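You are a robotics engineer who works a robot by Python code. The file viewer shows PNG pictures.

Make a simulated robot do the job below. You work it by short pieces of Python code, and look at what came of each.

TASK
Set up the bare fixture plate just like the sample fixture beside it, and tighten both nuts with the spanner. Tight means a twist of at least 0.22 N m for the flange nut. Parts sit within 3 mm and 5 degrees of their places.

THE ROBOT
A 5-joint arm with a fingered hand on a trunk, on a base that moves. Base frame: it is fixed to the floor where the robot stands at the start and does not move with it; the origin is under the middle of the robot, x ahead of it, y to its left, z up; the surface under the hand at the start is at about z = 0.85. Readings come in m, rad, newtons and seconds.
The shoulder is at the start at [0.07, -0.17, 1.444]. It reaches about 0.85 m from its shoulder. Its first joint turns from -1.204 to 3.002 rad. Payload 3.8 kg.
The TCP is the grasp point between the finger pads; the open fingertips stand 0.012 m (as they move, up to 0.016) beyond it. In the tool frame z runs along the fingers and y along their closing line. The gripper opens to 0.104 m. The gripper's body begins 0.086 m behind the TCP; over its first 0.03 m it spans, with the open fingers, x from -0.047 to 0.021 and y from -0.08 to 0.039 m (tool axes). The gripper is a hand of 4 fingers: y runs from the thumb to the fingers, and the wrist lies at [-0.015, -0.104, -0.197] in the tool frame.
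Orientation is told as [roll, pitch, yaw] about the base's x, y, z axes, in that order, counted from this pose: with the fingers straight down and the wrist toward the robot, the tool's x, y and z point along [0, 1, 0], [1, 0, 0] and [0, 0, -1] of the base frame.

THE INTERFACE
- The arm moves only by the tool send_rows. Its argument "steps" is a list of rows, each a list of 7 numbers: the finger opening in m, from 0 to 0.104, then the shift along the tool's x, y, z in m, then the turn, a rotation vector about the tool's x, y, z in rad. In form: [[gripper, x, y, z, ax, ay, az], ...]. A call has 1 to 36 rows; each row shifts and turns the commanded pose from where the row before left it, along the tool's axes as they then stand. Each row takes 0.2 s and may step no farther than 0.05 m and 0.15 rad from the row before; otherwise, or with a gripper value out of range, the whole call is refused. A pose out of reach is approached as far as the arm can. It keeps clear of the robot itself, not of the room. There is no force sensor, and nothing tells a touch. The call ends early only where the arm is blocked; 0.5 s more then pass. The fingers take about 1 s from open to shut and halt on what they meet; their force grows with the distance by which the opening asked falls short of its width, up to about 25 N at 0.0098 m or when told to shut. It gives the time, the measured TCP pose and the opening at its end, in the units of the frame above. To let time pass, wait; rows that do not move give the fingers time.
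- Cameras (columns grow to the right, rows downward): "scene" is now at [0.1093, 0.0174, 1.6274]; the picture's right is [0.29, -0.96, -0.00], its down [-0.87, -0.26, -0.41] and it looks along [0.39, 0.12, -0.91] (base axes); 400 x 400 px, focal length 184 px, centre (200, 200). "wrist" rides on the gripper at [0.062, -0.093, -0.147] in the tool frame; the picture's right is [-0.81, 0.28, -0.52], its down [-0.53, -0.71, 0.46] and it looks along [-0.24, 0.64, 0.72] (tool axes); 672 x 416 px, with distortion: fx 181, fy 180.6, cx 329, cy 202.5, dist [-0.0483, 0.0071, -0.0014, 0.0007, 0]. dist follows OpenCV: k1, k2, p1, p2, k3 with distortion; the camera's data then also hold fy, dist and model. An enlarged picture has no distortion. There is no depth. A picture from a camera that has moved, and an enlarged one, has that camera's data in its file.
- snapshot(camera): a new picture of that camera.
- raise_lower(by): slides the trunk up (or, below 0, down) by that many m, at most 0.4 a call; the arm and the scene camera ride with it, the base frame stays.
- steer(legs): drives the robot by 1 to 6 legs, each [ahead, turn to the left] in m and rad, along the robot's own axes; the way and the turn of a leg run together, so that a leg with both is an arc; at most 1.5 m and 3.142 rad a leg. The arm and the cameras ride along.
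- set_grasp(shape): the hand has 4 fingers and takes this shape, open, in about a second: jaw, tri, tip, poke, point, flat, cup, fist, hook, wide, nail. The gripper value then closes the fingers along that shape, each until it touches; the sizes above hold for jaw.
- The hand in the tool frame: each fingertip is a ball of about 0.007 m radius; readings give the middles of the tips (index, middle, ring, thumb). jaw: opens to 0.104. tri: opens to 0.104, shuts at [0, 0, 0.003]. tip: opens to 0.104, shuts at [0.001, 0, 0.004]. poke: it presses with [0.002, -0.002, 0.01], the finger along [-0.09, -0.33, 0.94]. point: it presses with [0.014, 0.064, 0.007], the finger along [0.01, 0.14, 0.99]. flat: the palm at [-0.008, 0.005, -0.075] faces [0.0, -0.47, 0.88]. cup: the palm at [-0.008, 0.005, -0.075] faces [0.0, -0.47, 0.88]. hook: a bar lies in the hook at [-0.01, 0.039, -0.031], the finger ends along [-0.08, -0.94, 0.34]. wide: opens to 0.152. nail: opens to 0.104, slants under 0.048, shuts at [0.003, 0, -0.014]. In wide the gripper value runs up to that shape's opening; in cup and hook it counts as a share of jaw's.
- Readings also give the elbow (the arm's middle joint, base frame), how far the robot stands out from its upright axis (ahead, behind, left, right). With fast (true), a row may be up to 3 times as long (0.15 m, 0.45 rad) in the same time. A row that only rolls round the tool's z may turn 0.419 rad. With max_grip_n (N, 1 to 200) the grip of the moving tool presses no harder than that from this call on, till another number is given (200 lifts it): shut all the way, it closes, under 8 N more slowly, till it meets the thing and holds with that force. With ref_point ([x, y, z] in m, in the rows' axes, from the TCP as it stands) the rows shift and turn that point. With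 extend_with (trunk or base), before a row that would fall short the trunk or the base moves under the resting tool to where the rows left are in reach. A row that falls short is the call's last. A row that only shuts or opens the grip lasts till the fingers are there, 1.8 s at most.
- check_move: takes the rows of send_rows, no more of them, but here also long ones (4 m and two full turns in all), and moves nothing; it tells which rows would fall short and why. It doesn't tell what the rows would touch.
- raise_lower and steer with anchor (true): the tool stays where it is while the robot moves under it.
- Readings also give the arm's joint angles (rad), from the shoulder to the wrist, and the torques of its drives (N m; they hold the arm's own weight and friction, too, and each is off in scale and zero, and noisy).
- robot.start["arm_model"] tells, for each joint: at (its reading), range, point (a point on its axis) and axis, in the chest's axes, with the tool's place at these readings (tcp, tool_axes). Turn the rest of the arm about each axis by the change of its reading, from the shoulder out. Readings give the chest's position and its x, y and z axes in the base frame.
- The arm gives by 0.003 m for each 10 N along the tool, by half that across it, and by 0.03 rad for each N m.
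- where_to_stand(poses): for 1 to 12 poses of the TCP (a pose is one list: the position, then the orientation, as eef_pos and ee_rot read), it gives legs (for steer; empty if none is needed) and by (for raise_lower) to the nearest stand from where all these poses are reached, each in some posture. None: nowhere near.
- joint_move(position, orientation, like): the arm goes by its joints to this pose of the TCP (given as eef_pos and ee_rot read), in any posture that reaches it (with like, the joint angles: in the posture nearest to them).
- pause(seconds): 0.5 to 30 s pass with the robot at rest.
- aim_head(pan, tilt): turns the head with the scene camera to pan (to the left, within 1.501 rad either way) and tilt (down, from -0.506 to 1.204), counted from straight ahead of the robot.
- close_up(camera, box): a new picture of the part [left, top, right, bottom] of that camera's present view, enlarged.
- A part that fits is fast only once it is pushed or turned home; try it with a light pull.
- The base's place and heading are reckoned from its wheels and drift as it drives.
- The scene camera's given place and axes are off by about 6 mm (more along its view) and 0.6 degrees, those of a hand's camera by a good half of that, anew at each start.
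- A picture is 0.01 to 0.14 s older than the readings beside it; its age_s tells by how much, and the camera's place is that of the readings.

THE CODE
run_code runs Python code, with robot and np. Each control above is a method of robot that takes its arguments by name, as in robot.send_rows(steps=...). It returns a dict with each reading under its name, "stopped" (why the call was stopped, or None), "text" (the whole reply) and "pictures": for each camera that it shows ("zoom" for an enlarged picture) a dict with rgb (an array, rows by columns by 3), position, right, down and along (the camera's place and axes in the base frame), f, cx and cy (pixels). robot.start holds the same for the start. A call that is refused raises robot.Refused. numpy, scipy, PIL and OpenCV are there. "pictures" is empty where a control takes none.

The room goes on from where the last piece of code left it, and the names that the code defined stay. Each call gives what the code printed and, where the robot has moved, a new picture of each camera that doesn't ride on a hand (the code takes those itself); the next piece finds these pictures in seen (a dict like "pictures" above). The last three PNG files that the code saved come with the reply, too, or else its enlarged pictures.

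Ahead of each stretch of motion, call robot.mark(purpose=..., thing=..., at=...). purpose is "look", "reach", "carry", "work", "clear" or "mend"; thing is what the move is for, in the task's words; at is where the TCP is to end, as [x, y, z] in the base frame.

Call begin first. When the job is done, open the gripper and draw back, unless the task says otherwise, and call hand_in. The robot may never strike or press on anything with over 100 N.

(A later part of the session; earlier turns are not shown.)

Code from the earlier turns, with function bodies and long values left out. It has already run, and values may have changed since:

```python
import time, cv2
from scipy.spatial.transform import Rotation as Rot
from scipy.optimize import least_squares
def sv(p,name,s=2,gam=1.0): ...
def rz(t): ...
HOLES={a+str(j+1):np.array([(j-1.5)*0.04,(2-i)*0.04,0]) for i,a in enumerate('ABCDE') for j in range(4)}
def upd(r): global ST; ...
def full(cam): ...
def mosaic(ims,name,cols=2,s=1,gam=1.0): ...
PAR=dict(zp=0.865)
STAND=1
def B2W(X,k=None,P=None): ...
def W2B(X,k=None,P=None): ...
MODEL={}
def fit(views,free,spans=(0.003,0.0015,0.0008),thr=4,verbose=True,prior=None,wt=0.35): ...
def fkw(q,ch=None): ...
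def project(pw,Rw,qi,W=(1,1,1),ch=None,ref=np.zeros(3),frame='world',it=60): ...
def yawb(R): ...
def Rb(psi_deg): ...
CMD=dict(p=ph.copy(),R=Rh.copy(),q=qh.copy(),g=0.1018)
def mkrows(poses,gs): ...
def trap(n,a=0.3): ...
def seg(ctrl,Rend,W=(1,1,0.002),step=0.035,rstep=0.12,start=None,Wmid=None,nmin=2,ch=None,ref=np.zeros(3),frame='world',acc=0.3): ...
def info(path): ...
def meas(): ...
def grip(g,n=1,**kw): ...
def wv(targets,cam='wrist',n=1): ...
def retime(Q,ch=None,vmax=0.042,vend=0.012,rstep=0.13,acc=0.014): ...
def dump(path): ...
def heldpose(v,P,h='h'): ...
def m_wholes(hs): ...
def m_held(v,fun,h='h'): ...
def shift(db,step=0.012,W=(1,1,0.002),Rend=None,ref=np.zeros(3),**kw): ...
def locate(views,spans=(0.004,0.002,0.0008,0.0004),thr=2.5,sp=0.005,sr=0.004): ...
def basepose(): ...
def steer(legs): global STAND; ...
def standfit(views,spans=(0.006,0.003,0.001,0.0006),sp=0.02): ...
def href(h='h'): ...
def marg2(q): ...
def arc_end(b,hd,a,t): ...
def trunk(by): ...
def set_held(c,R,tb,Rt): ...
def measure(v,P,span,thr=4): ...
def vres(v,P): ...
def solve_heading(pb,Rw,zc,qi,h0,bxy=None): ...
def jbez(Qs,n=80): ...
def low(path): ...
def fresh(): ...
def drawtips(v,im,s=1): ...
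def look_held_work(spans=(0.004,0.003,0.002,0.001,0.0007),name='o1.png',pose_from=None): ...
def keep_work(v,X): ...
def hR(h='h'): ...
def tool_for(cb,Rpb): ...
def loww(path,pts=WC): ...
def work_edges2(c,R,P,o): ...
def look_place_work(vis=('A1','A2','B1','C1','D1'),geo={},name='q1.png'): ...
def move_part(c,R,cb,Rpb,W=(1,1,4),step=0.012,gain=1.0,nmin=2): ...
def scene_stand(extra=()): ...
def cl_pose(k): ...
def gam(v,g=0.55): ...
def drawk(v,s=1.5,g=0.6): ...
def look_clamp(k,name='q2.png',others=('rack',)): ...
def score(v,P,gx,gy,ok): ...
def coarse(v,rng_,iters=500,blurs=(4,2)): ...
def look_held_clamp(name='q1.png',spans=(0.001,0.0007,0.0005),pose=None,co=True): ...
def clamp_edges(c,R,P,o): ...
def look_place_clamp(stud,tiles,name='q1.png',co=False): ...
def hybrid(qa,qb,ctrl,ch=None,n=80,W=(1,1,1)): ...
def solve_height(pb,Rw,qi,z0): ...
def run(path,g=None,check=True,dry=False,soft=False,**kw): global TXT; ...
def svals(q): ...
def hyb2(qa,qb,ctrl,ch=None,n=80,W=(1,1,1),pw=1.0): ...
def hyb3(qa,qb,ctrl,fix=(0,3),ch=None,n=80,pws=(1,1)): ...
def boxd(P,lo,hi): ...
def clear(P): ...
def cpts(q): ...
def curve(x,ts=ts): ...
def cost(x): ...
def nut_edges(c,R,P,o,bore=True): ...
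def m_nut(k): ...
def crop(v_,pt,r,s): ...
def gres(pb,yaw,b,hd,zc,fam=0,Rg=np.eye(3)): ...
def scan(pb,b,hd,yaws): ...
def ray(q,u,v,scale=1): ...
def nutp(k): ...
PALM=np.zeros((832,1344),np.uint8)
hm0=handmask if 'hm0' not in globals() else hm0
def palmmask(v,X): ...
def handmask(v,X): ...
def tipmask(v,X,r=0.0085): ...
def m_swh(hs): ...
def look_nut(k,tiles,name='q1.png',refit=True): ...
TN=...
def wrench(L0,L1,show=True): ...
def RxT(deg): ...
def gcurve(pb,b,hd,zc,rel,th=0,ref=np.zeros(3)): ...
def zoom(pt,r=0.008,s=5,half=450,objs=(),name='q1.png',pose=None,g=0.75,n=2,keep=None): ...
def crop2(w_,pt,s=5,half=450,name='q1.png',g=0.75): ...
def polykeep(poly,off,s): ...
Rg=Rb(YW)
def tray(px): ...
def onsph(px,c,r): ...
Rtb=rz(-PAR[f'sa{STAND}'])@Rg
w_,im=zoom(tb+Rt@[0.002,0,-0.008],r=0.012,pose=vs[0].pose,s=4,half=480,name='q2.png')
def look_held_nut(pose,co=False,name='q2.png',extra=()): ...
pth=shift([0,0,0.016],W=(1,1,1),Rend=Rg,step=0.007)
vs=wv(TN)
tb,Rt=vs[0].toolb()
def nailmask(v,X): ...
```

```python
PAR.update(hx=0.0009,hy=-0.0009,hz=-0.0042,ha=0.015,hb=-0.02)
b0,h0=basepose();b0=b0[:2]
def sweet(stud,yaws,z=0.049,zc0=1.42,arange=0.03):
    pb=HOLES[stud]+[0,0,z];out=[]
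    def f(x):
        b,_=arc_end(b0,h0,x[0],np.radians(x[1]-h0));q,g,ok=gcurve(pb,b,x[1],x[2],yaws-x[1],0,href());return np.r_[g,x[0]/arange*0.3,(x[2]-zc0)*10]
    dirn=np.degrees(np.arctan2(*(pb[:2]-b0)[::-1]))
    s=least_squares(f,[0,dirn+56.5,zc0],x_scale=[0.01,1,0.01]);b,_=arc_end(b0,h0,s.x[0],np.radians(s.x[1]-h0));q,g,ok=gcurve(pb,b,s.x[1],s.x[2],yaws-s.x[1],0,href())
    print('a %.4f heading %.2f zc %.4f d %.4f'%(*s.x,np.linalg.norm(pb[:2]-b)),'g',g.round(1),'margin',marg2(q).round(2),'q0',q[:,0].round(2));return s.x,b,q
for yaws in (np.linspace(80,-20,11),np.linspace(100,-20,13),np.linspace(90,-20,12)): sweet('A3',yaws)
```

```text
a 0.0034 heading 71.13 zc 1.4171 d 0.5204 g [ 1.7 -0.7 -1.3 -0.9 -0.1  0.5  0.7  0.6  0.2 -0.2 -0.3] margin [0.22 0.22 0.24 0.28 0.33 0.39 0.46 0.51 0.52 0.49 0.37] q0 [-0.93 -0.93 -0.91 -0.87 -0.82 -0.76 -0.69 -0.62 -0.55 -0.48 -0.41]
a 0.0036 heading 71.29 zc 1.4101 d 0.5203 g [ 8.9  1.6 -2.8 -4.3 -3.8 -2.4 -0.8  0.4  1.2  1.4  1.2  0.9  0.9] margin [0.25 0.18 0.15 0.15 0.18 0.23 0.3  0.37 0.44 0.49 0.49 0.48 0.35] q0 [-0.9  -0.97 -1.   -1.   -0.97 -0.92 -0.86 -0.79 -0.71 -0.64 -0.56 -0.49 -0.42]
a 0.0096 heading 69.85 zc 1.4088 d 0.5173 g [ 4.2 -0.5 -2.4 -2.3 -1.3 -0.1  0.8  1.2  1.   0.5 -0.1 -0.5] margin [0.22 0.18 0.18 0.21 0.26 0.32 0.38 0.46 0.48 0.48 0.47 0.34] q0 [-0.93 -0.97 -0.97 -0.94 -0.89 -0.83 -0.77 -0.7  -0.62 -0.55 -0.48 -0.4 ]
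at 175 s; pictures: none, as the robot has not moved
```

```python
xS,bS,qS=sweet('A3',np.linspace(80,-20,11));qF=qS[0]
qa=CMD['q'];pa,pb_=fkw(qa)[0],fkw(qF)[0];print(W2B(pa),W2B(pb_))
Q=hyb2(qa,qF,[pa+[0,0,0.05],pa+(pb_-pa)*0.45+[0,0,0.05]],pw=1.5)
pth=retime(Q);info(pth);dump(pth);run(pth,dry=True)
```

```text
a 0.0034 heading 71.13 zc 1.4171 d 0.5204 g [ 1.7 -0.7 -1.3 -0.9 -0.1  0.5  0.7  0.6  0.2 -0.2 -0.3] margin [0.22 0.22 0.24 0.28 0.33 0.39 0.46 0.51 0.52 0.49 0.37] q0 [-0.93 -0.93 -0.91 -0.87 -0.82 -0.76 -0.69 -0.62 -0.55 -0.48 -0.41]
[ 0.0877  0.1703 -0.0113] [-0.0003  0.1547  0.0992]
rows 14 margin 0.22 maxtilt 5.5 end [-0.0003  0.1547  0.0992] yaw 87.9 tilt 1.7 q [-0.93  1.27  1.76 -0.1   1.14]
[ 87.2 170.2  -1.7] yaw 18 tilt 0.7 [-0.31  0.68  1.37 -0.82  1.36]
[ 84.8 169.7  12.5] yaw 21 tilt 1.7 [-0.36  0.71  1.44 -0.83  1.37]
[ 80.3 168.9  26.9] yaw 25 tilt 2.7 [-0.42  0.75  1.52 -0.82  1.36]
[ 73.6 167.8  41.2] yaw 31 tilt 3.7 [-0.48  0.8   1.59 -0.79  1.34]
[ 64.9 166.3  54.7] yaw 38 tilt 4.6 [-0.55  0.86  1.66 -0.74  1.32]
[ 55.8 164.7  65.7] yaw 45 tilt 5.2 [-0.62  0.92  1.71 -0.68  1.29]
[ 46.6 163.1  74.7] yaw 52 tilt 5.5 [-0.68  0.98  1.75 -0.62  1.27]
[ 37.4 161.5  82. ] yaw 59 tilt 5.4 [-0.74  1.04  1.78 -0.54  1.25]
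[ 28.2 159.9  87.8] yaw 66 tilt 5.0 [-0.8   1.1   1.8  -0.46  1.23]
[ 19.2 158.3  92.4] yaw 73 tilt 4.1 [-0.85  1.16  1.8  -0.36  1.21]
[ 11.8 157.   95.4] yaw 79 tilt 3.1 [-0.88  1.21  1.79 -0.27  1.19]
[  6.2 155.9  97.3] yaw 83 tilt 2.2 [-0.91  1.24  1.78 -0.19  1.17]
[  2.1 155.2  98.5] yaw 86 tilt 1.7 [-0.92  1.26  1.77 -0.14  1.16]
[ -0.3 154.7  99.2] yaw 88 tilt 1.7 [-0.93  1.27  1.76 -0.1   1.14]
in reach
at 175 s; pictures: scene
```

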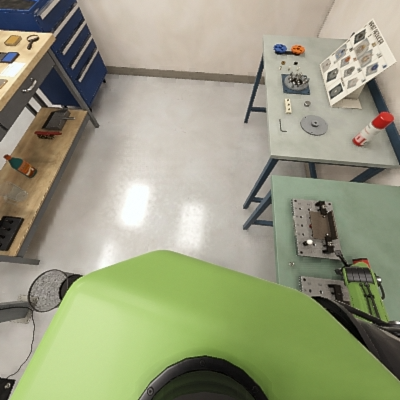

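```python
run(pth)
steer([[float(xS[0]),float(np.radians(xS[1]-h0))]])
s_=wv([([0,0.34,0.015],0.13,['sholes'])],'scene');standfit(s_);print(basepose())
sv(full('wrist'),'q1.png',2,0.8)
```

```text
t 178.2 bench mm [  1.2 154.9  97.8] err mm [ 1.5  0.2 -1.4] rot err [-1.  4. -1.] yaw 87.8 tilt 1.6 open 0.0111 chest z 1.4687 tq [-0.06, 8.66, 0.76, 0.36, 0.11]
cmd vs model [-9.9  1.6  2.6] q diff [-0.01   0.015  0.     0.002  0.014] fit 0.56
base (array([-0.4848, -0.0446,  0.5998]), np.float64(71.0179750032409))
t 179.3 bench mm [25.6 85.5 98.3] err mm [ 0.   1.6 -0.4] rot err [-0. -2. -0.] yaw 79.5 tilt 1.6 open 0.0111 chest z 1.4673 tq [-0.34, 8.54, 1.24, 0.18, 0.11]
stand change [-0.2 -0.4 -0.4] med [0.67] {'s125': [0.0, -0.0, -0.1, 0.1, -0.1, 0.0]}
(array([-0.4844, -0.0445,  0.5998]), np.float64(71.04332291817849))
at 179 s; pictures: scene, q1.png
```

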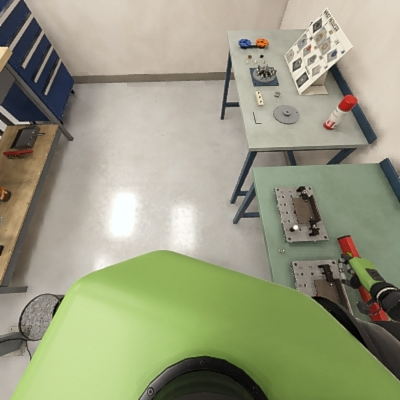

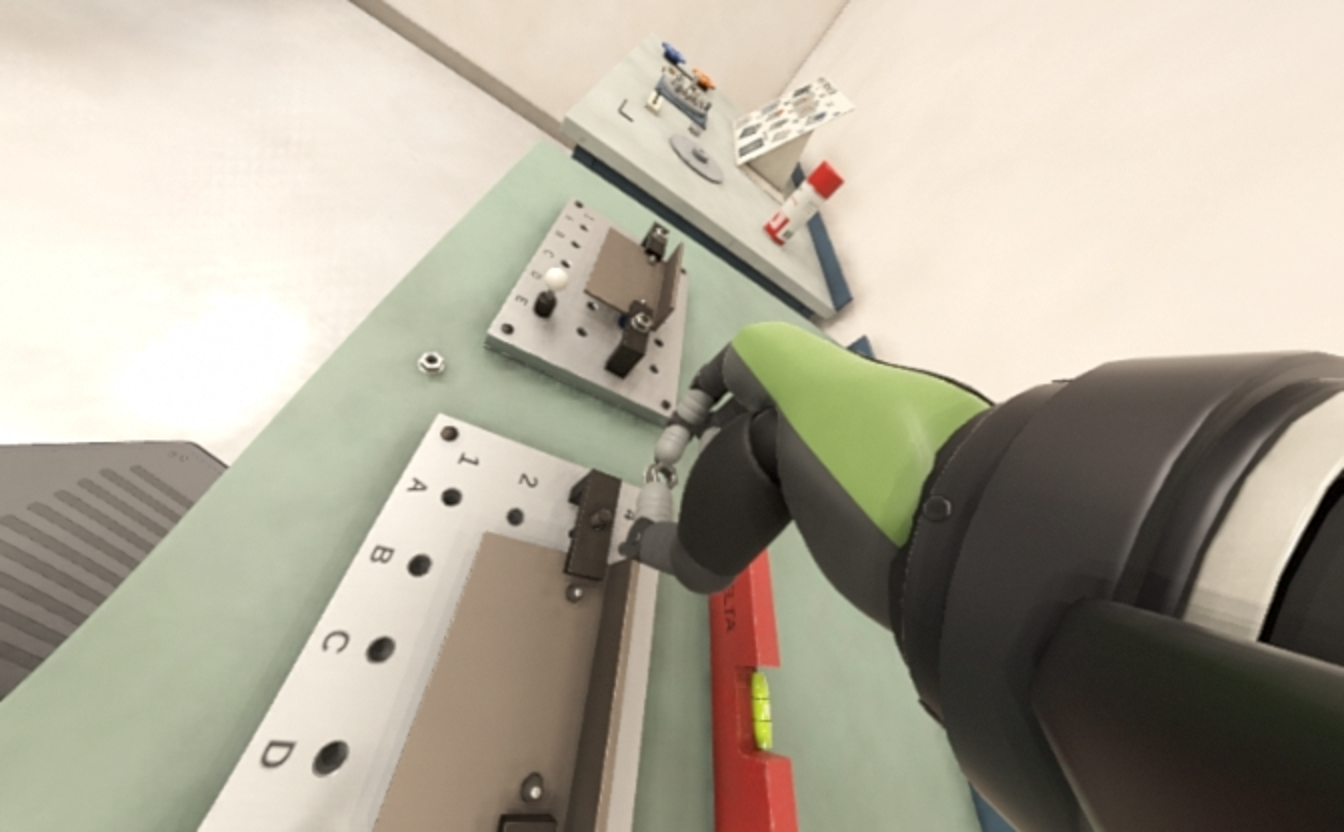

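```python
cv2.fillPoly(PALM,[np.array([(615,520),(640,470),(700,470),(760,550),(730,598),(690,598),(615,565)],np.int32)],1)
hm1=handmask
def handmask(v,X): return palmmask(v,X)&(nailmask(v,X) if v.st.get('shape')=='nail' and v.st['opening']<0.05 else hm0(v,X)) if v.cam=='wrist' else np.ones(len(X),bool)
TA=[([-0.05,0.07,0],0.045,[m_wholes(['A1','A2','B1']),'plate']),([-0.04,-0.02,0.0],0.05,[m_wholes(['C1','D1']),'pwork']),([0.02,0.08,0.04],0.03,['clampA','studA'])]
def look_place_nut(stud,tiles,co=False,nloc=2):
    vs=wv(tiles)
    for v_ in vs: v_.keep=handmask
    locate(vs[:nloc]);c,R,hv=look_held_nut(vs[0].pose,co,None)
    print('nut bottom - stud top',((c-HOLES[stud]-[0,0,0.05])*1e3).round(2))
    hv.objs=hv.objs+['stud'+stud[0]]
    mosaic([drawk(v_,1) for v_ in vs]+[crop2(hv,c+[0,0,0.002],1.6,330,None)[:416] if False else cv2.resize(crop2(hv,c+[0,0,0.002],3,380,None),(416,416),interpolation=cv2.INTER_AREA)],'q1.png',2);return c,R,hv,vs
c,R,hv,vs=look_place_nut('A3',TA,co=True)
print(PAR['studr'],PAR['studh'])
fit([gam(vs[2])],dict(cAu=.001,cAv=.001,cAa=.03),(0.001,0.0006),thr=2)
```

```text
med [0.4, 0.54] tool by vision [24.5  85.6  98.57] -reading [-1.4  -0.21  0.29] -cmd [-1.37  1.43 -0.12]
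views [(54, 0.5)]
hx=0.91(0.17)  hy=-1.42(0.27)  hz=-4.03(0.36)  ha=37.94(16.14)  hb=-38.65(11.00)  hc=16.37(19.39)
nut [ 23.29  84.27 102.54] rpy [-2.7  0.5 78.4]
nut bottom - stud top [ 3.29  4.27 52.54]
0.003818727284498478 0.05010234127540601
views [(149, 1.24)]
cAu=20.47(0.03)  cAv=79.42(0.04)  cAa=-1565.06(1.56)
at 179 s; pictures: q1.png
```

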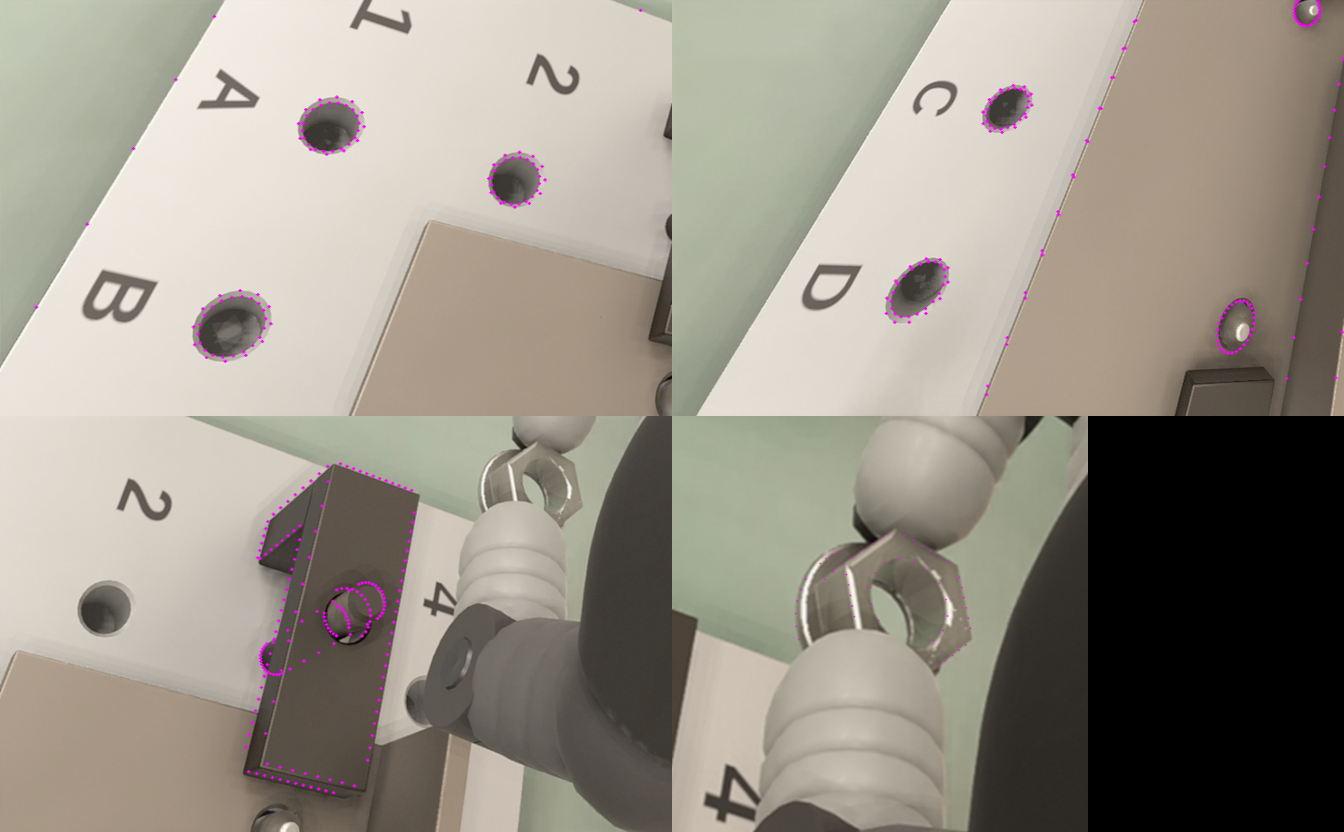

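```python
trunk(-0.047)
pth=shift([-0.0031,-0.004,-0.002],W=(1,1,0.3),Rend=Rb(79.5),nmin=2);run(pth)
c,R,hv,vs=look_place_nut('A3',TA)
```

```text
t 180.5 bench mm [24.3 85.  53.2] err mm [-1.6  0.8  1.5] rot err [ 1. -1. -0.] yaw 79.5 tilt 1.7 open 0.0111 chest z 1.4225 tq [0.37, 7.91, 0.9, 0.3, 0.02]
t 182.0 bench mm [22.5 80.7 49.9] err mm [-0.3  0.5  0.2] rot err [-5. -0.  2.] yaw 77.4 tilt 0.6 open 0.0111 chest z 1.4207 tq [0.57, 7.61, 0.82, 0.34, 0.03]
med [0.33, 0.54] tool by vision [21.41 81.71 49.05] -reading [-1.05  1.02 -0.82] -cmd [-1.36  1.55 -0.64]
views [(54, 0.59)]
hx=0.95(0.17)  hy=-1.43(0.27)  hz=-4.01(0.36)  ha=33.10(16.09)  hb=-32.26(11.10)  hc=13.99(18.82)
nut [20.14 80.5  53.05] rpy [-2.2  1.4 76.7]
nut bottom - stud top [0.14 0.5  3.05]
at 182 s; pictures: scene, q1.png
```

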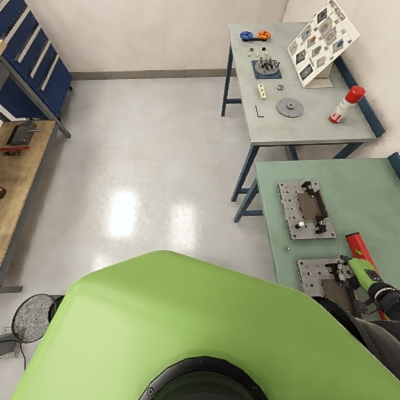

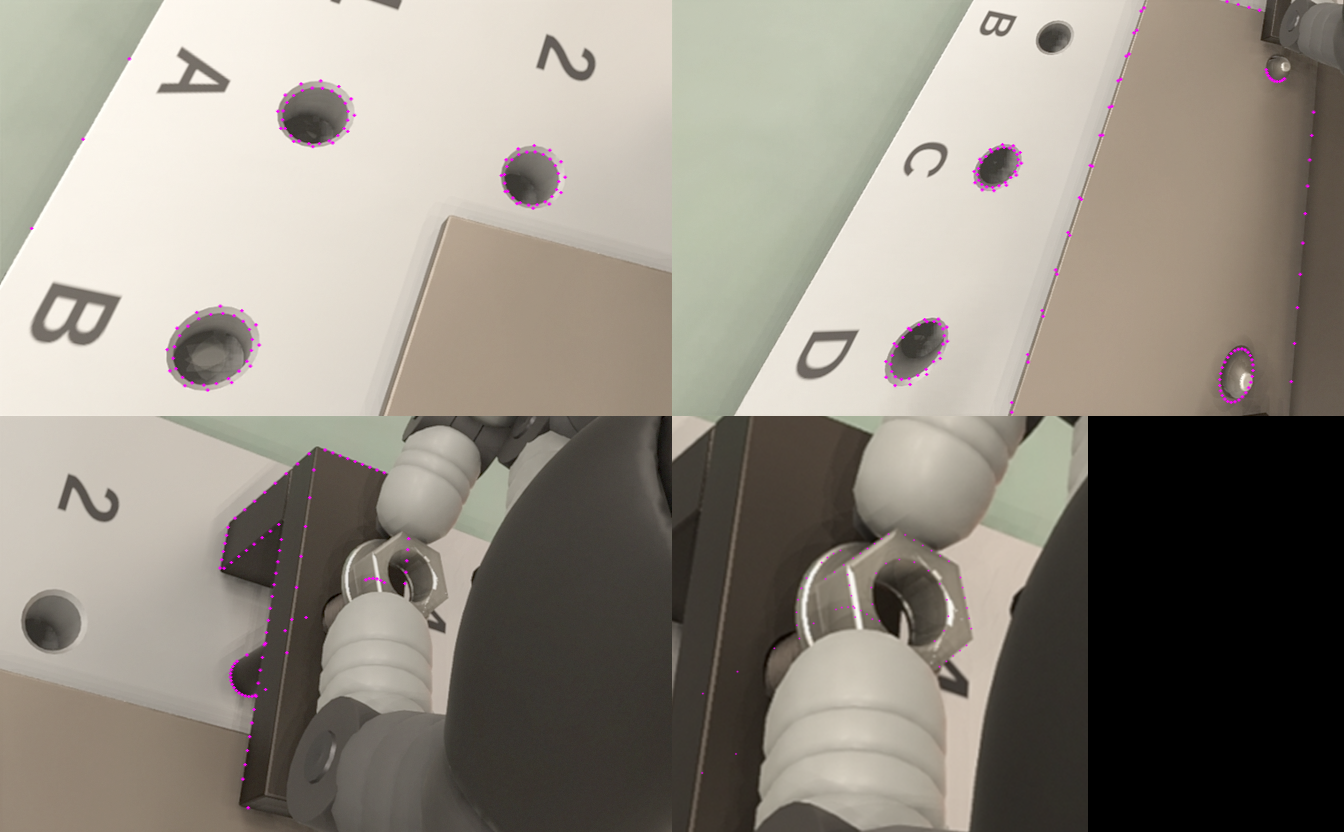

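```python
trunk(-0.005)
c,R,hv,vs=look_place_nut('A3',TA);print(ST['fingertips'])
```

```text
t 182.6 bench mm [23.5 80.  43.6] err mm [ 0.9 -1.2 -0.5] rot err [-4. -1.  2.] yaw 77.4 tilt 0.6 open 0.0111 chest z 1.4157 tq [-0.11, 8.54, 1.53, 0.19, 0.12]
med [0.33, 0.5] tool by vision [22.05 81.38 43.95] -reading [-1.43  1.39  0.38] -cmd [-0.49  0.15 -0.09]
views [(54, 0.69)]
hx=0.95(0.17)  hy=-1.39(0.27)  hz=-3.98(0.36)  ha=33.55(15.93)  hb=-31.65(10.80)  hc=8.64(19.52)
nut [20.79 80.2  47.92] rpy [-2.1  1.3 76.9]
nut bottom - stud top [ 0.79  0.2  -2.08]
[[0.0042, 0.0124, -0.0144], [-0.0089, -0.0034, -0.0573], [-0.025, -0.0034, -0.0645], [0.0031, -0.0147, -0.0147]]
at 183 s; pictures: scene, q1.png
```

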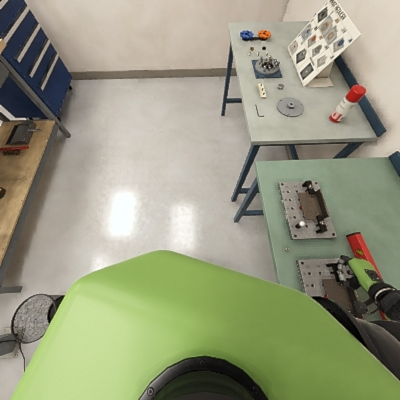

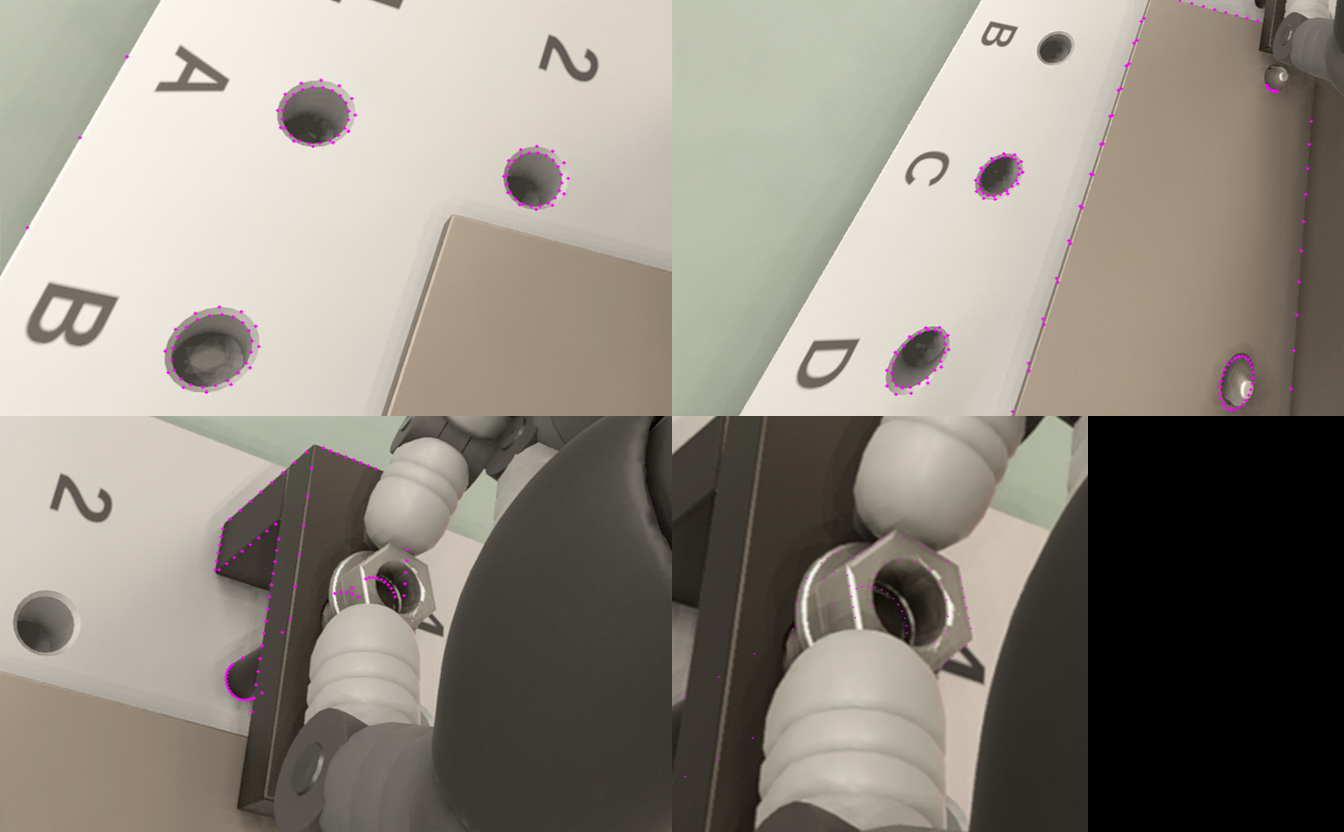

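```python
trunk(-0.003)
c,R,hv,vs=look_place_nut('A3',TA);print(ST['fingertips'])
```

```text
t 183.3 bench mm [23.  80.6 40.7] err mm [ 0.4 -0.6 -0.4] rot err [-4. -1.  2.] yaw 77.4 tilt 0.6 open 0.0112 chest z 1.4124 tq [0.4, 8.61, 1.4, 0.26, 0.07]
med [0.38, 0.43] tool by vision [21.85 81.01 40.38] -reading [-1.12  0.4  -0.3 ] -cmd [-0.69 -0.22 -0.67]
views [(50, 0.58)]
hx=1.19(0.17)  hy=-1.42(0.27)  hz=-3.88(0.36)  ha=48.31(16.08)  hb=-28.02(10.90)  hc=14.59(19.53)
nut [20.35 79.85 44.23] rpy [-1.9  2.2 76.6]
nut bottom - stud top [ 0.35 -0.15 -5.77]
[[0.0038, 0.0106, -0.0139], [-0.0089, -0.0034, -0.0573], [-0.025, -0.0034, -0.0645], [0.0031, -0.0147, -0.0147]]
at 183 s; pictures: scene, q1.png
```

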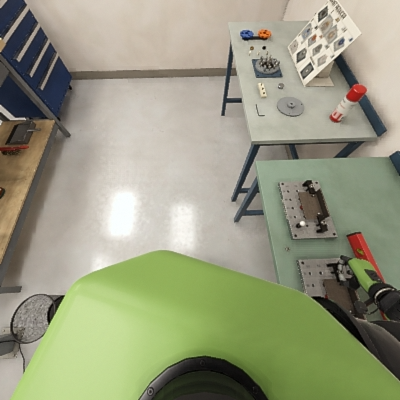

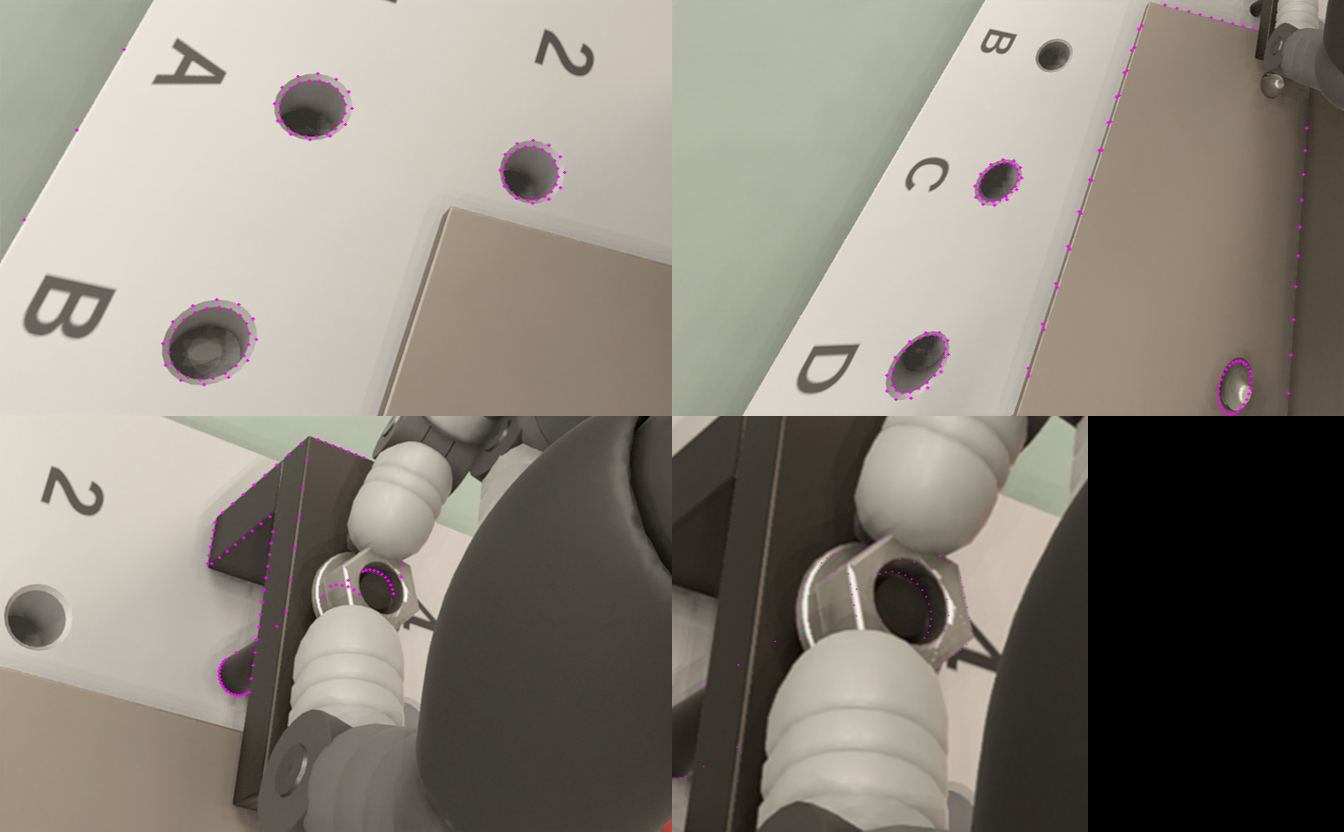

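```python
trunk(-0.003)
c,R,hv,vs=look_place_nut('A3',TA);print(ST['fingertips'])
```

```text
t 183.7 bench mm [22.5 79.8 39.3] err mm [-0.1 -1.4  1.2] rot err [-1. -2.  2.] yaw 77.4 tilt 0.8 open 0.0114 chest z 1.4107 tq [-0.21, 7.17, 0.78, 0.39, 0.03]
med [0.33, 0.44] tool by vision [21.87 81.06 39.85] -reading [-0.59  1.22  0.57] -cmd [-0.66 -0.17  1.8 ]
views [(52, 0.54)]
hx=1.03(0.17)  hy=-1.27(0.28)  hz=-4.11(0.37)  ha=47.71(15.46)  hb=-27.00(10.79)  hc=21.69(20.01)
nut [20.56 79.99 43.93] rpy [-1.9  2.  76.2]
nut bottom - stud top [ 0.56 -0.01 -6.07]
[[0.0036, 0.0109, -0.0152], [-0.0089, -0.0034, -0.0573], [-0.025, -0.0034, -0.0645], [0.0031, -0.0147, -0.0147]]
at 184 s; pictures: scene, q1.png
```

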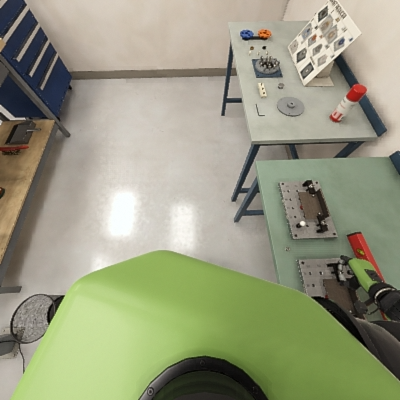

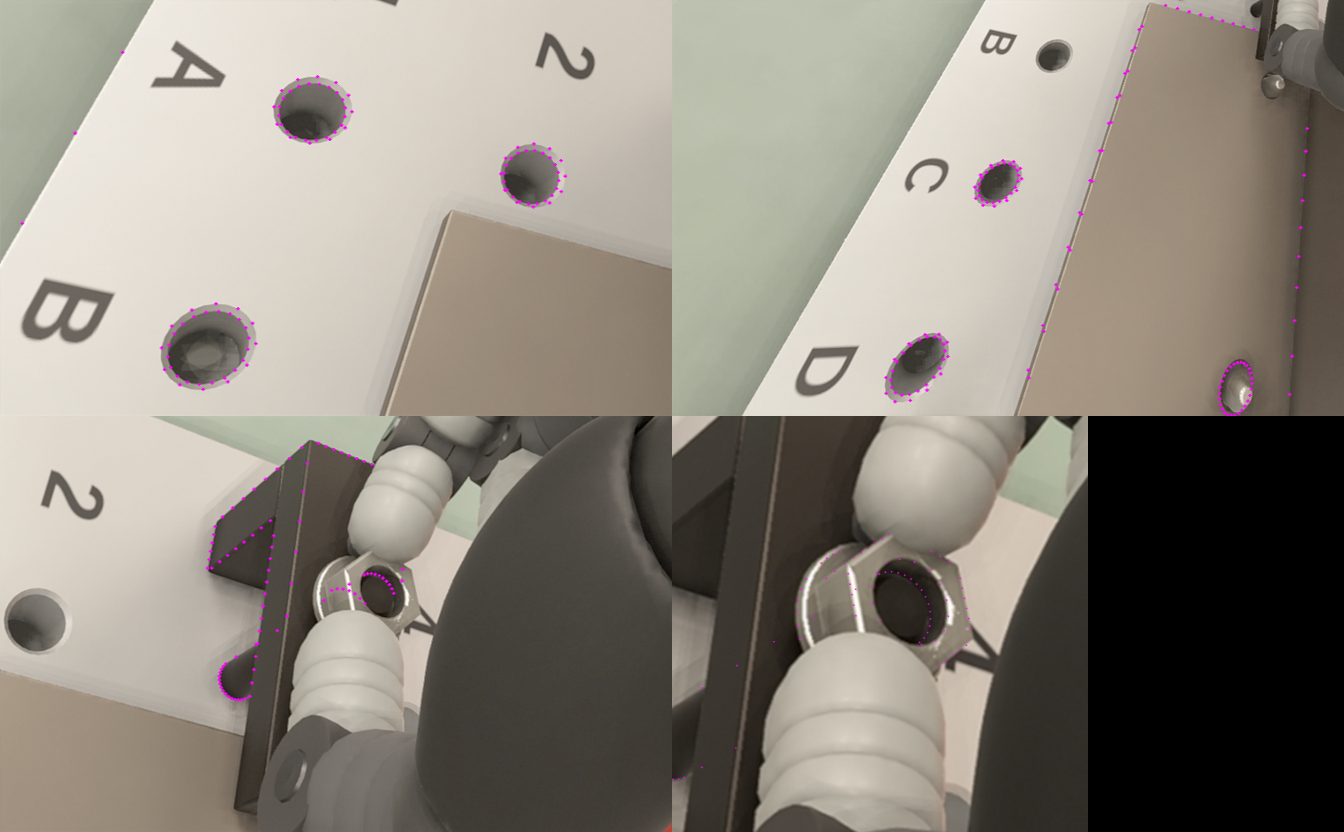

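```python
def twist(y1,dz=0.0,ref=None,ax=None,rstep=0.135,start=None,W=(1,1,3)):
    """turn the hand about the vertical through the tool point ref, to bench yaw y1"""
    p0,R0_,q=start or (CMD['p'],CMD['R'],CMD['q']);ref=href()*[1,1,0]+[0,0,-0.011] if ref is None else ref
    a=p0+R0_@ref;b=a.copy() if ax is None else np.r_[ax[:2],a[2]];b[2]+=dz;y0=yawb(R0_);n=max(2,int(np.ceil(abs(np.radians(y1-y0))/rstep/0.88)));out=[]
    for s in trap(n,0.12):
        q=project(a+(b-a)*s,Rb(y0+(y1-y0)*s),q,W,None,ref);out.append((*fkw(q),q))
    return out
pth=twist(-13,-0.0003);info(pth);dump(pth)
rows=np.array(mkrows([o[:2] for o in pth],[0]*len(pth)));print(np.linalg.norm(rows[:,4:],axis=1).round(3))
robot.mark(purpose='work',thing='first flange nut',at=[float(v) for v in pth[-1][0]])
run(pth);print(ST['fingertips'])
sv(full('wrist'),'q1.png',2,0.8)
```

```text
rows 14 margin 0.22 maxtilt 0.6 end [0.0222 0.0788 0.0377] yaw -13.0 tilt 0.1 q [-0.45  0.71  1.97 -1.55  1.78]
[22.6 81.1 38.1] yaw 74 tilt 0.6 [-0.93  1.25  1.79 -0.18  1.2 ]
[22.6 80.8 38. ] yaw 67 tilt 0.3 [-0.92  1.23  1.83 -0.3   1.28]
[22.7 80.6 37.9] yaw 60 tilt 0.6 [-0.9   1.2   1.87 -0.42  1.35]
[22.7 80.4 37.9] yaw 53 tilt 0.5 [-0.88  1.16  1.9  -0.53  1.4 ]
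[22.8 80.3 37.9] yaw 46 tilt 0.2 [-0.85  1.11  1.93 -0.64  1.45]
[22.8 80.1 37.9] yaw 39 tilt 0.1 [-0.81  1.06  1.95 -0.76  1.49]
[22.9 79.9 37.9] yaw 32 tilt 0.4 [-0.77  1.    1.97 -0.87  1.52]
[22.9 79.7 37.9] yaw 25 tilt 0.6 [-0.72  0.95  1.99 -0.99  1.55]
[22.8 79.5 37.8] yaw 18 tilt 0.6 [-0.67  0.9   2.   -1.1   1.58]
[22.7 79.3 37.8] yaw 11 tilt 0.5 [-0.62  0.85  2.   -1.21  1.62]
[22.6 79.1 37.8] yaw 4 tilt 0.3 [-0.57  0.8   2.   -1.31  1.66]
[22.4 79.  37.8] yaw -3 tilt 0.1 [-0.52  0.76  1.99 -1.41  1.7 ]
[22.2 78.8 37.7] yaw -10 tilt 0.1 [-0.47  0.73  1.97 -1.51  1.76]
[22.2 78.8 37.7] yaw -13 tilt 0.1 [-0.45  0.71  1.97 -1.55  1.78]
[0.052 0.123 0.123 0.123 0.123 0.123 0.123 0.123 0.123 0.123 0.123 0.123 0.123 0.051]
t 186.8 bench mm [22.  78.3 39.2] err mm [-0.2 -0.5  1.5] rot err [ 3. -5.  9.] yaw -12.5 tilt 0.2 open 0.0109 chest z 1.4094 tq [-1.09, 5.62, 2.39, 0.33, 0.16]
[[0.0036, 0.0109, -0.0152], [-0.0089, -0.0034, -0.0573], [-0.025, -0.0034, -0.0645], [0.0018, -0.0139, -0.0151]]
at 187 s; pictures: scene, q1.png
```

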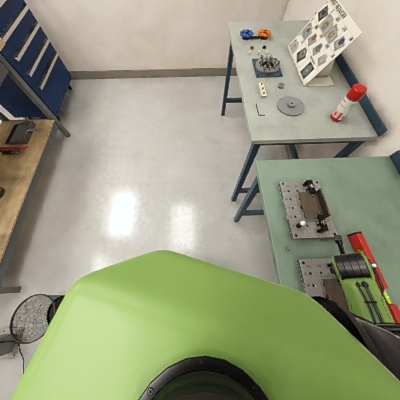

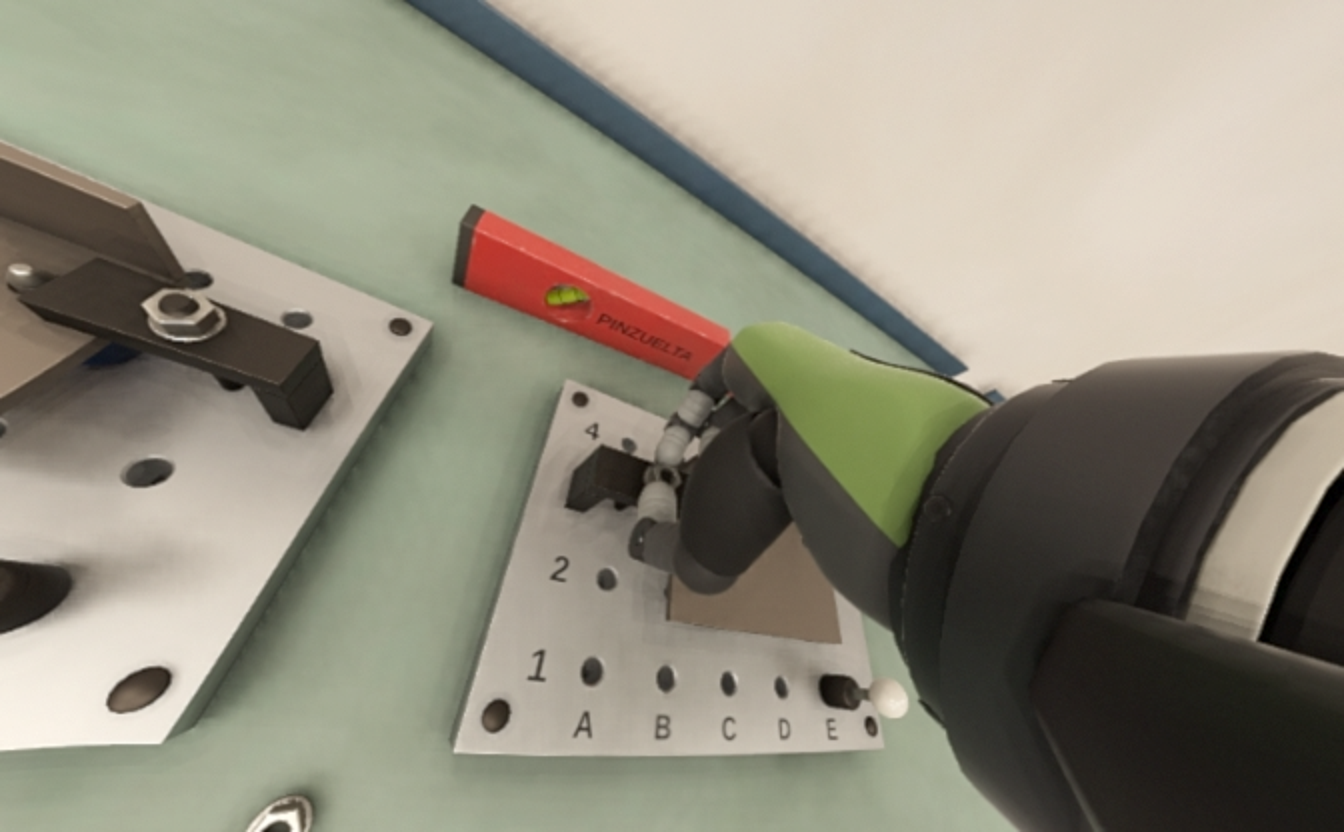

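```python
TA2=[([-0.05,0.06,0],0.04,[m_wholes(['A1','A2','B1','C1']),'plate']),([0.05,0.23,0.0],0.04,[m_swh(['E4']),'splate']),([0.02,0.09,0.03],0.035,['clampA',m_wholes(['A4'])])]
c,R,hv,vs=look_place_nut('A3',TA2,co=True)
```

```text
med [0.42, 0.67] tool by vision [21.03 79.12 39.56] -reading [-0.96  0.81  0.38] -cmd [-1.14  0.33  1.84]
views [(48, 0.5)]
hx=0.42(0.17)  hy=-0.81(0.27)  hz=-4.32(0.35)  ha=-22.69(17.22)  hb=7.47(11.61)  hc=-69.38(25.00)
nut [20.31 79.7  43.87] rpy [ 0.5 -1.5 -8.5]
nut bottom - stud top [ 0.31 -0.3  -6.13]
at 187 s; pictures: q1.png
```

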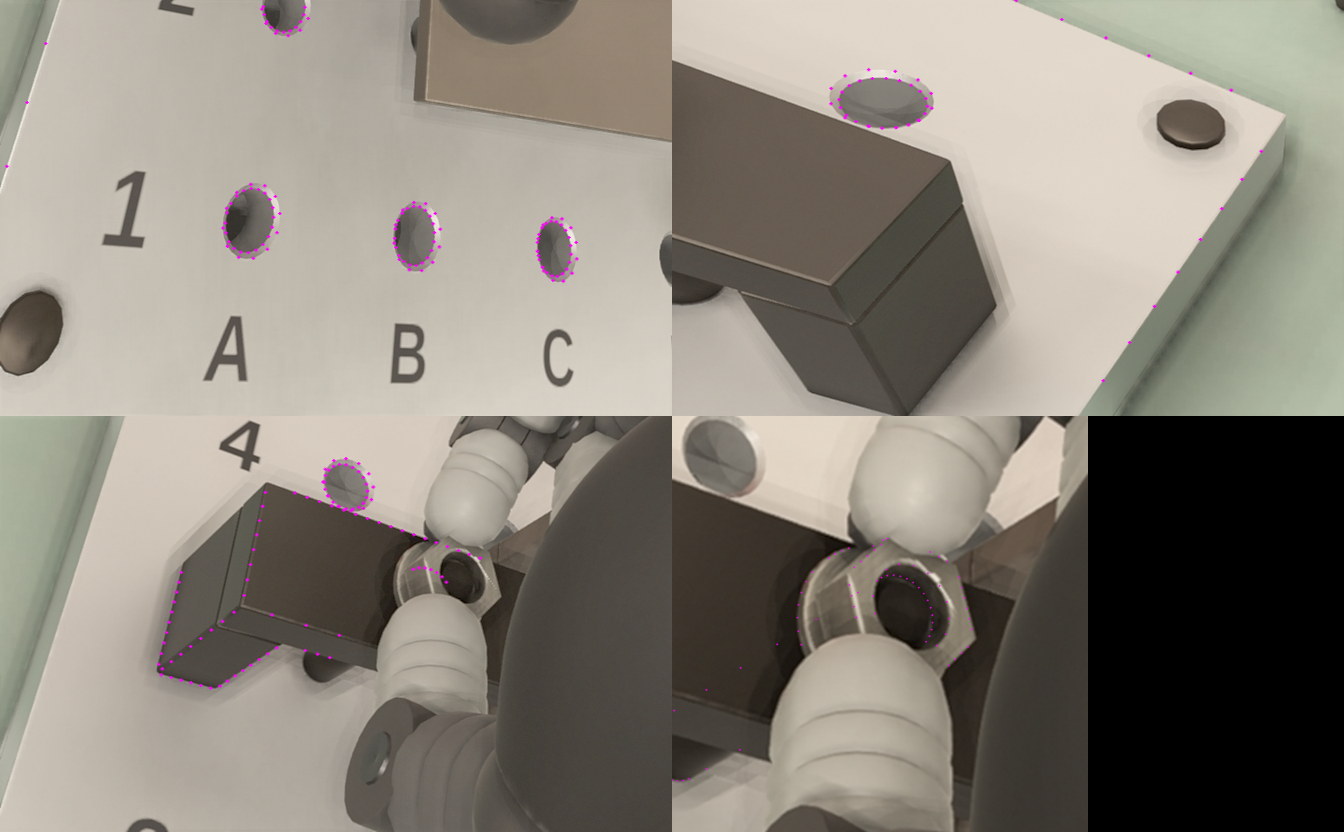

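```python
PAR.update(kAu=0.02,kAv=0.08,kAz=0.0439,kAa=np.radians(-8.5));MODEL['nutA']=m_nut('A')
TIP=np.array([0.002,0.037,0.0035])
Rg=Rb(-13);Rtb=rz(-PAR[f'sa{STAND}'])@Rg;off=np.array([-0.0011,0.0003,0])  # vision - command
tipT=HOLES['A3']+Rtb@[0,0.021,0]+[0,0,0.0525]-off
pe=B2W(tipT)-Rg@TIP;p0=CMD['p']
pth=seg([p0+[0,0,0.006],p0+[0,0,0.018],pe],Rg,W=(1,1,1),step=0.006,nmin=7);dump(pth)
gs=[0.024,0.028,0.034,0.042,0.052]+[0.06]*(len(pth)-5)
pth=[(CMD['p'],CMD['R'],CMD['q'])]+pth;gs=[0.022]+gs
robot.mark(purpose='work',thing='first flange nut',at=[float(v) for v in pe])
run(pth,gs);print(ST['fingertips'])
def look_on(k,tiles,nloc=2,co=True,name='q1.png'):
    vs=wv(tiles+[(nutp(k)+[0,0,0.004],0.012,['nut'+k])],n=1)
    for v_ in vs: v_.keep=handmask
    locate(vs[:nloc]);v_=gam(vs[-1],0.75);v_.keep=tipmask2
    if co: coarse(v_,{f'k{k}z':.0012,f'k{k}a':.35},iters=600,blurs=(2.5,1.5))
    PAR[f'k{k}a']=(PAR[f'k{k}a']+np.pi/6)%(np.pi/3)-np.pi/6
    fit([v_],{f'k{k}z':.001,f'k{k}a':.1,f'k{k}u':.0002,f'k{k}v':.0002},(0.0005,0.0003,0.0002),thr=1.5,prior={f'k{k}u':0.02,f'k{k}v':HOLES[k+'3'][1]})
    print('nut z %.2f angle %.1f'%(PAR[f'k{k}z']*1e3,np.degrees(PAR[f'k{k}a'])))
    mosaic([drawk(x_,1) for x_ in vs[:-1]]+[drawtips(v_,drawk(v_,1,0.75))],name,2);return vs
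def tipmask2(v,X):
    p_,R_=v.toolb();o,_=v.camb(PAR);oc=R_.T@(o-p_);D=(X-p_)@R_-oc;Ln=np.linalg.norm(D,axis=1);D/=Ln[:,None];ok=np.ones(len(X),bool)
    ft=np.array(v.st['fingertips']);sp=[(ft[0]+t*np.array([0,0.004,-0.03]),0.0075+0.002*t) for t in np.linspace(0,1,6)]+[(ft[3]+t*np.array([0,-0.008,-0.03]),0.009+0.003*t) for t in np.linspace(0,1.5,8)]
    for c,r_ in sp:
        s=(c-oc)@D.T;dist=np.linalg.norm(c-oc-s[:,None]*D,axis=1);ok&=~((dist<r_)&(s<Ln+0.001))
    return ok
vs=look_on('A',TA2);tb,Rt=vs[0].toolb();print((np.array([tb+Rt@f-HOLES['A3'] for f in ST['fingertips']])*1e3).round(1))
```

```text
[22.1 78.8 39.7] yaw -13 tilt 0.1 [-0.45  0.72  1.98 -1.56  1.78]
[21.7 78.9 44.1] yaw -13 tilt 0.4 [-0.46  0.72  1.99 -1.57  1.78]
[19.9 79.1 49.2] yaw -13 tilt 0.6 [-0.46  0.73  2.01 -1.59  1.79]
[16.2 79.7 53.1] yaw -13 tilt 0.6 [-0.46  0.73  2.03 -1.61  1.79]
[11.4 80.4 55.2] yaw -13 tilt 0.3 [-0.46  0.72  2.05 -1.62  1.79]
[ 7.  81.1 55.9] yaw -13 tilt 0.1 [-0.46  0.71  2.06 -1.63  1.79]
[ 5.1 81.4 56. ] yaw -13 tilt 0.3 [-0.46  0.71  2.06 -1.64  1.78]
t 189.5 bench mm [ 4.5 81.3 57.6] err mm [-0.5 -0.1  1.6] rot err [-1. -2. -1.] yaw -13.0 tilt 0.2 open 0.0594 chest z 1.4094 tq [0.75, 7.85, 3.3, -0.23, 0.04]
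[[-0.0004, 0.0372, -0.0046], [-0.0095, -0.0038, -0.0471], [-0.0252, -0.0067, -0.0547], [0.0, -0.0377, -0.0061]]
med [0.45, 0.64] tool by vision [ 4.27 81.14 56.4 ] -reading [-0.25 -0.14 -1.17] -cmd [-0.79 -0.21  0.4 ]
views [(82, 0.57)]
kAz=44.42(0.23)  kAa=-159.93(15.50)  kAu=19.91(0.13)  kAv=79.91(0.12)
nut z 44.42 angle -9.2
[[ 20.4  -7.7  60.9]
 [-21.5  -7.1 103.5]
 [-27.9 -21.8 111.2]
 [-52.4   9.7  62.6]]
at 189 s; pictures: scene, q1.png
```

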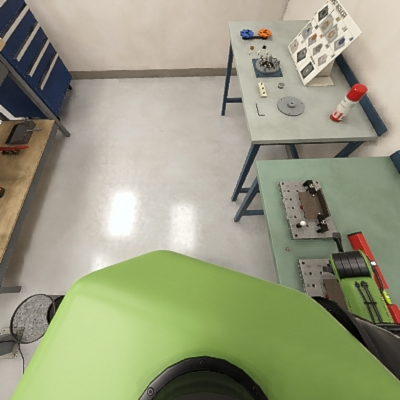

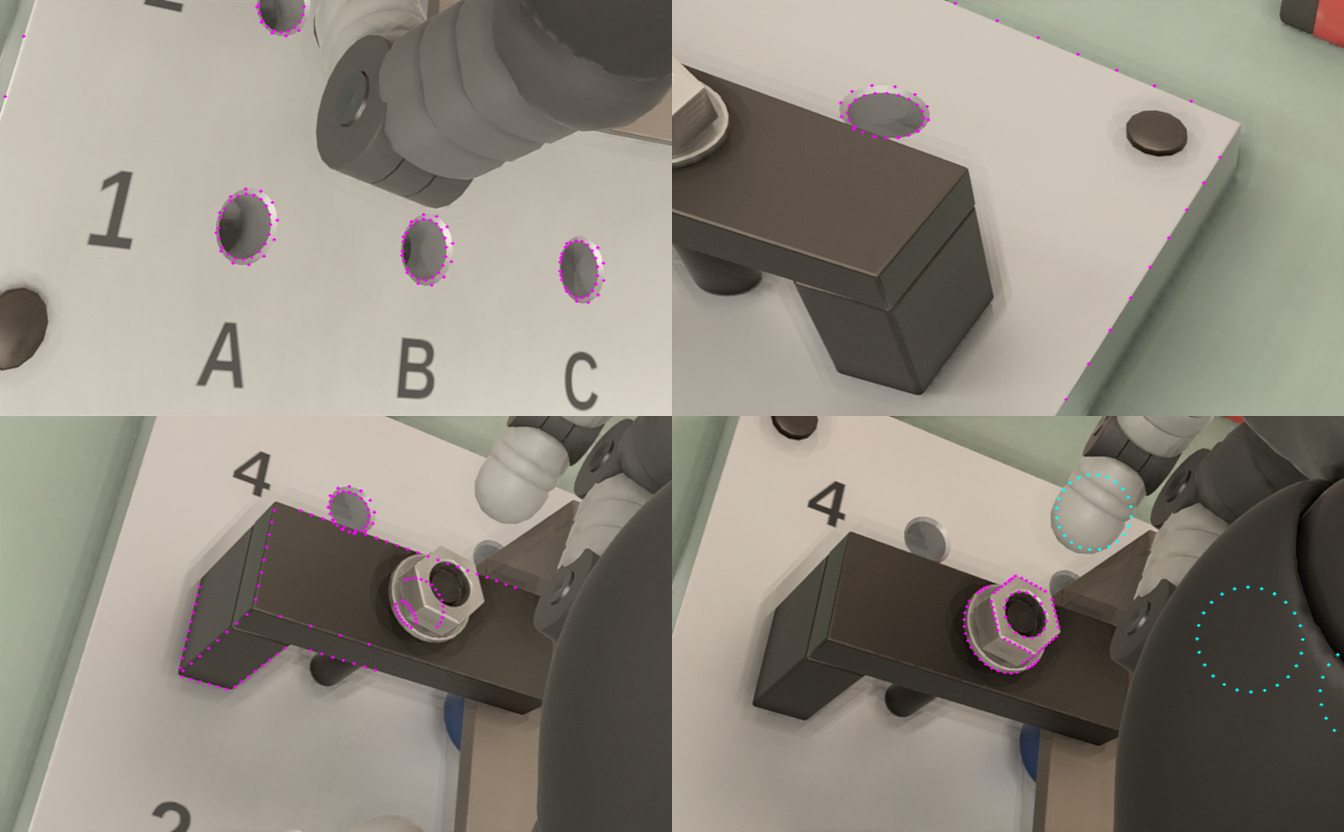

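```python
TIP=np.array([0.0012,0.0545,0.0036])
off=tb-W2B(CMD['p'])
tipT=HOLES['A3']+Rtb@[0,0.019,0]+[0,0,0.0525]-off
pth=seg([B2W(tipT)],Rg,W=(1,1,1),step=0.006,nmin=4,ref=TIP);dump(pth)
run(pth,list(np.linspace(0.06,0.095,4)[1:])+[0.095]*(len(pth)-3));print(ST['fingertips'])
vs=look_on('A',TA2,co=False);tb,Rt=vs[0].toolb();print((np.array([tb+Rt@f-HOLES['A3'] for f in ST['fingertips']])*1e3).round(1))
w_,im=zoom(tb+Rt@TIP+[-0.008,0,0],r=0.008,pose=vs[0].pose,s=4,name=None);w_.objs=['nutA'];sv(drawtips(w_,drawk(w_,2.2,0.8),2.2),'q2.png',1)
```

```text
[ 2.9 82.  56.2] yaw -13 tilt 0.5 [-0.46  0.71  2.07 -1.64  1.78]
[-2.  83.4 56.7] yaw -13 tilt 1.0 [-0.46  0.7   2.08 -1.65  1.78]
[-6.9 84.8 57.1] yaw -13 tilt 1.5 [-0.46  0.69  2.09 -1.66  1.77]
[-11.7  86.2  57.6] yaw -13 tilt 2.0 [-0.46  0.68  2.1  -1.67  1.77]
[-13.9  86.9  57.8] yaw -13 tilt 2.2 [-0.46  0.67  2.1  -1.67  1.76]
t 190.9 bench mm [-14.2  86.2  57.1] err mm [-0.2 -0.7 -0.7] rot err [-3.  1. -4.] yaw -13.1 tilt 2.3 open 0.0952 chest z 1.4094 tq [0.79, 7.52, 3.41, 0.0, 0.04]
[[-0.0003, 0.0547, 0.004], [-0.0095, -0.0038, -0.0471], [-0.0252, -0.0067, -0.0547], [0.0, -0.0562, 0.0032]]
med [0.41, 0.84] tool by vision [-14.65  87.15  56.99] -reading [-0.5   0.94 -0.09] -cmd [-0.73  0.28 -0.83]
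views [(82, 0.65)]
kAz=44.05(0.22)  kAa=-146.11(17.64)  kAu=19.61(0.14)  kAv=79.65(0.12)
nut z 44.05 angle -8.4
[[ 18.4  -5.6  51.1]
 [-38.9  -1.6 104.2]
 [-45.1 -16.3 111.9]
 [-89.4  20.   55.8]]
at 191 s; pictures: scene, q1.png, q2.png
```

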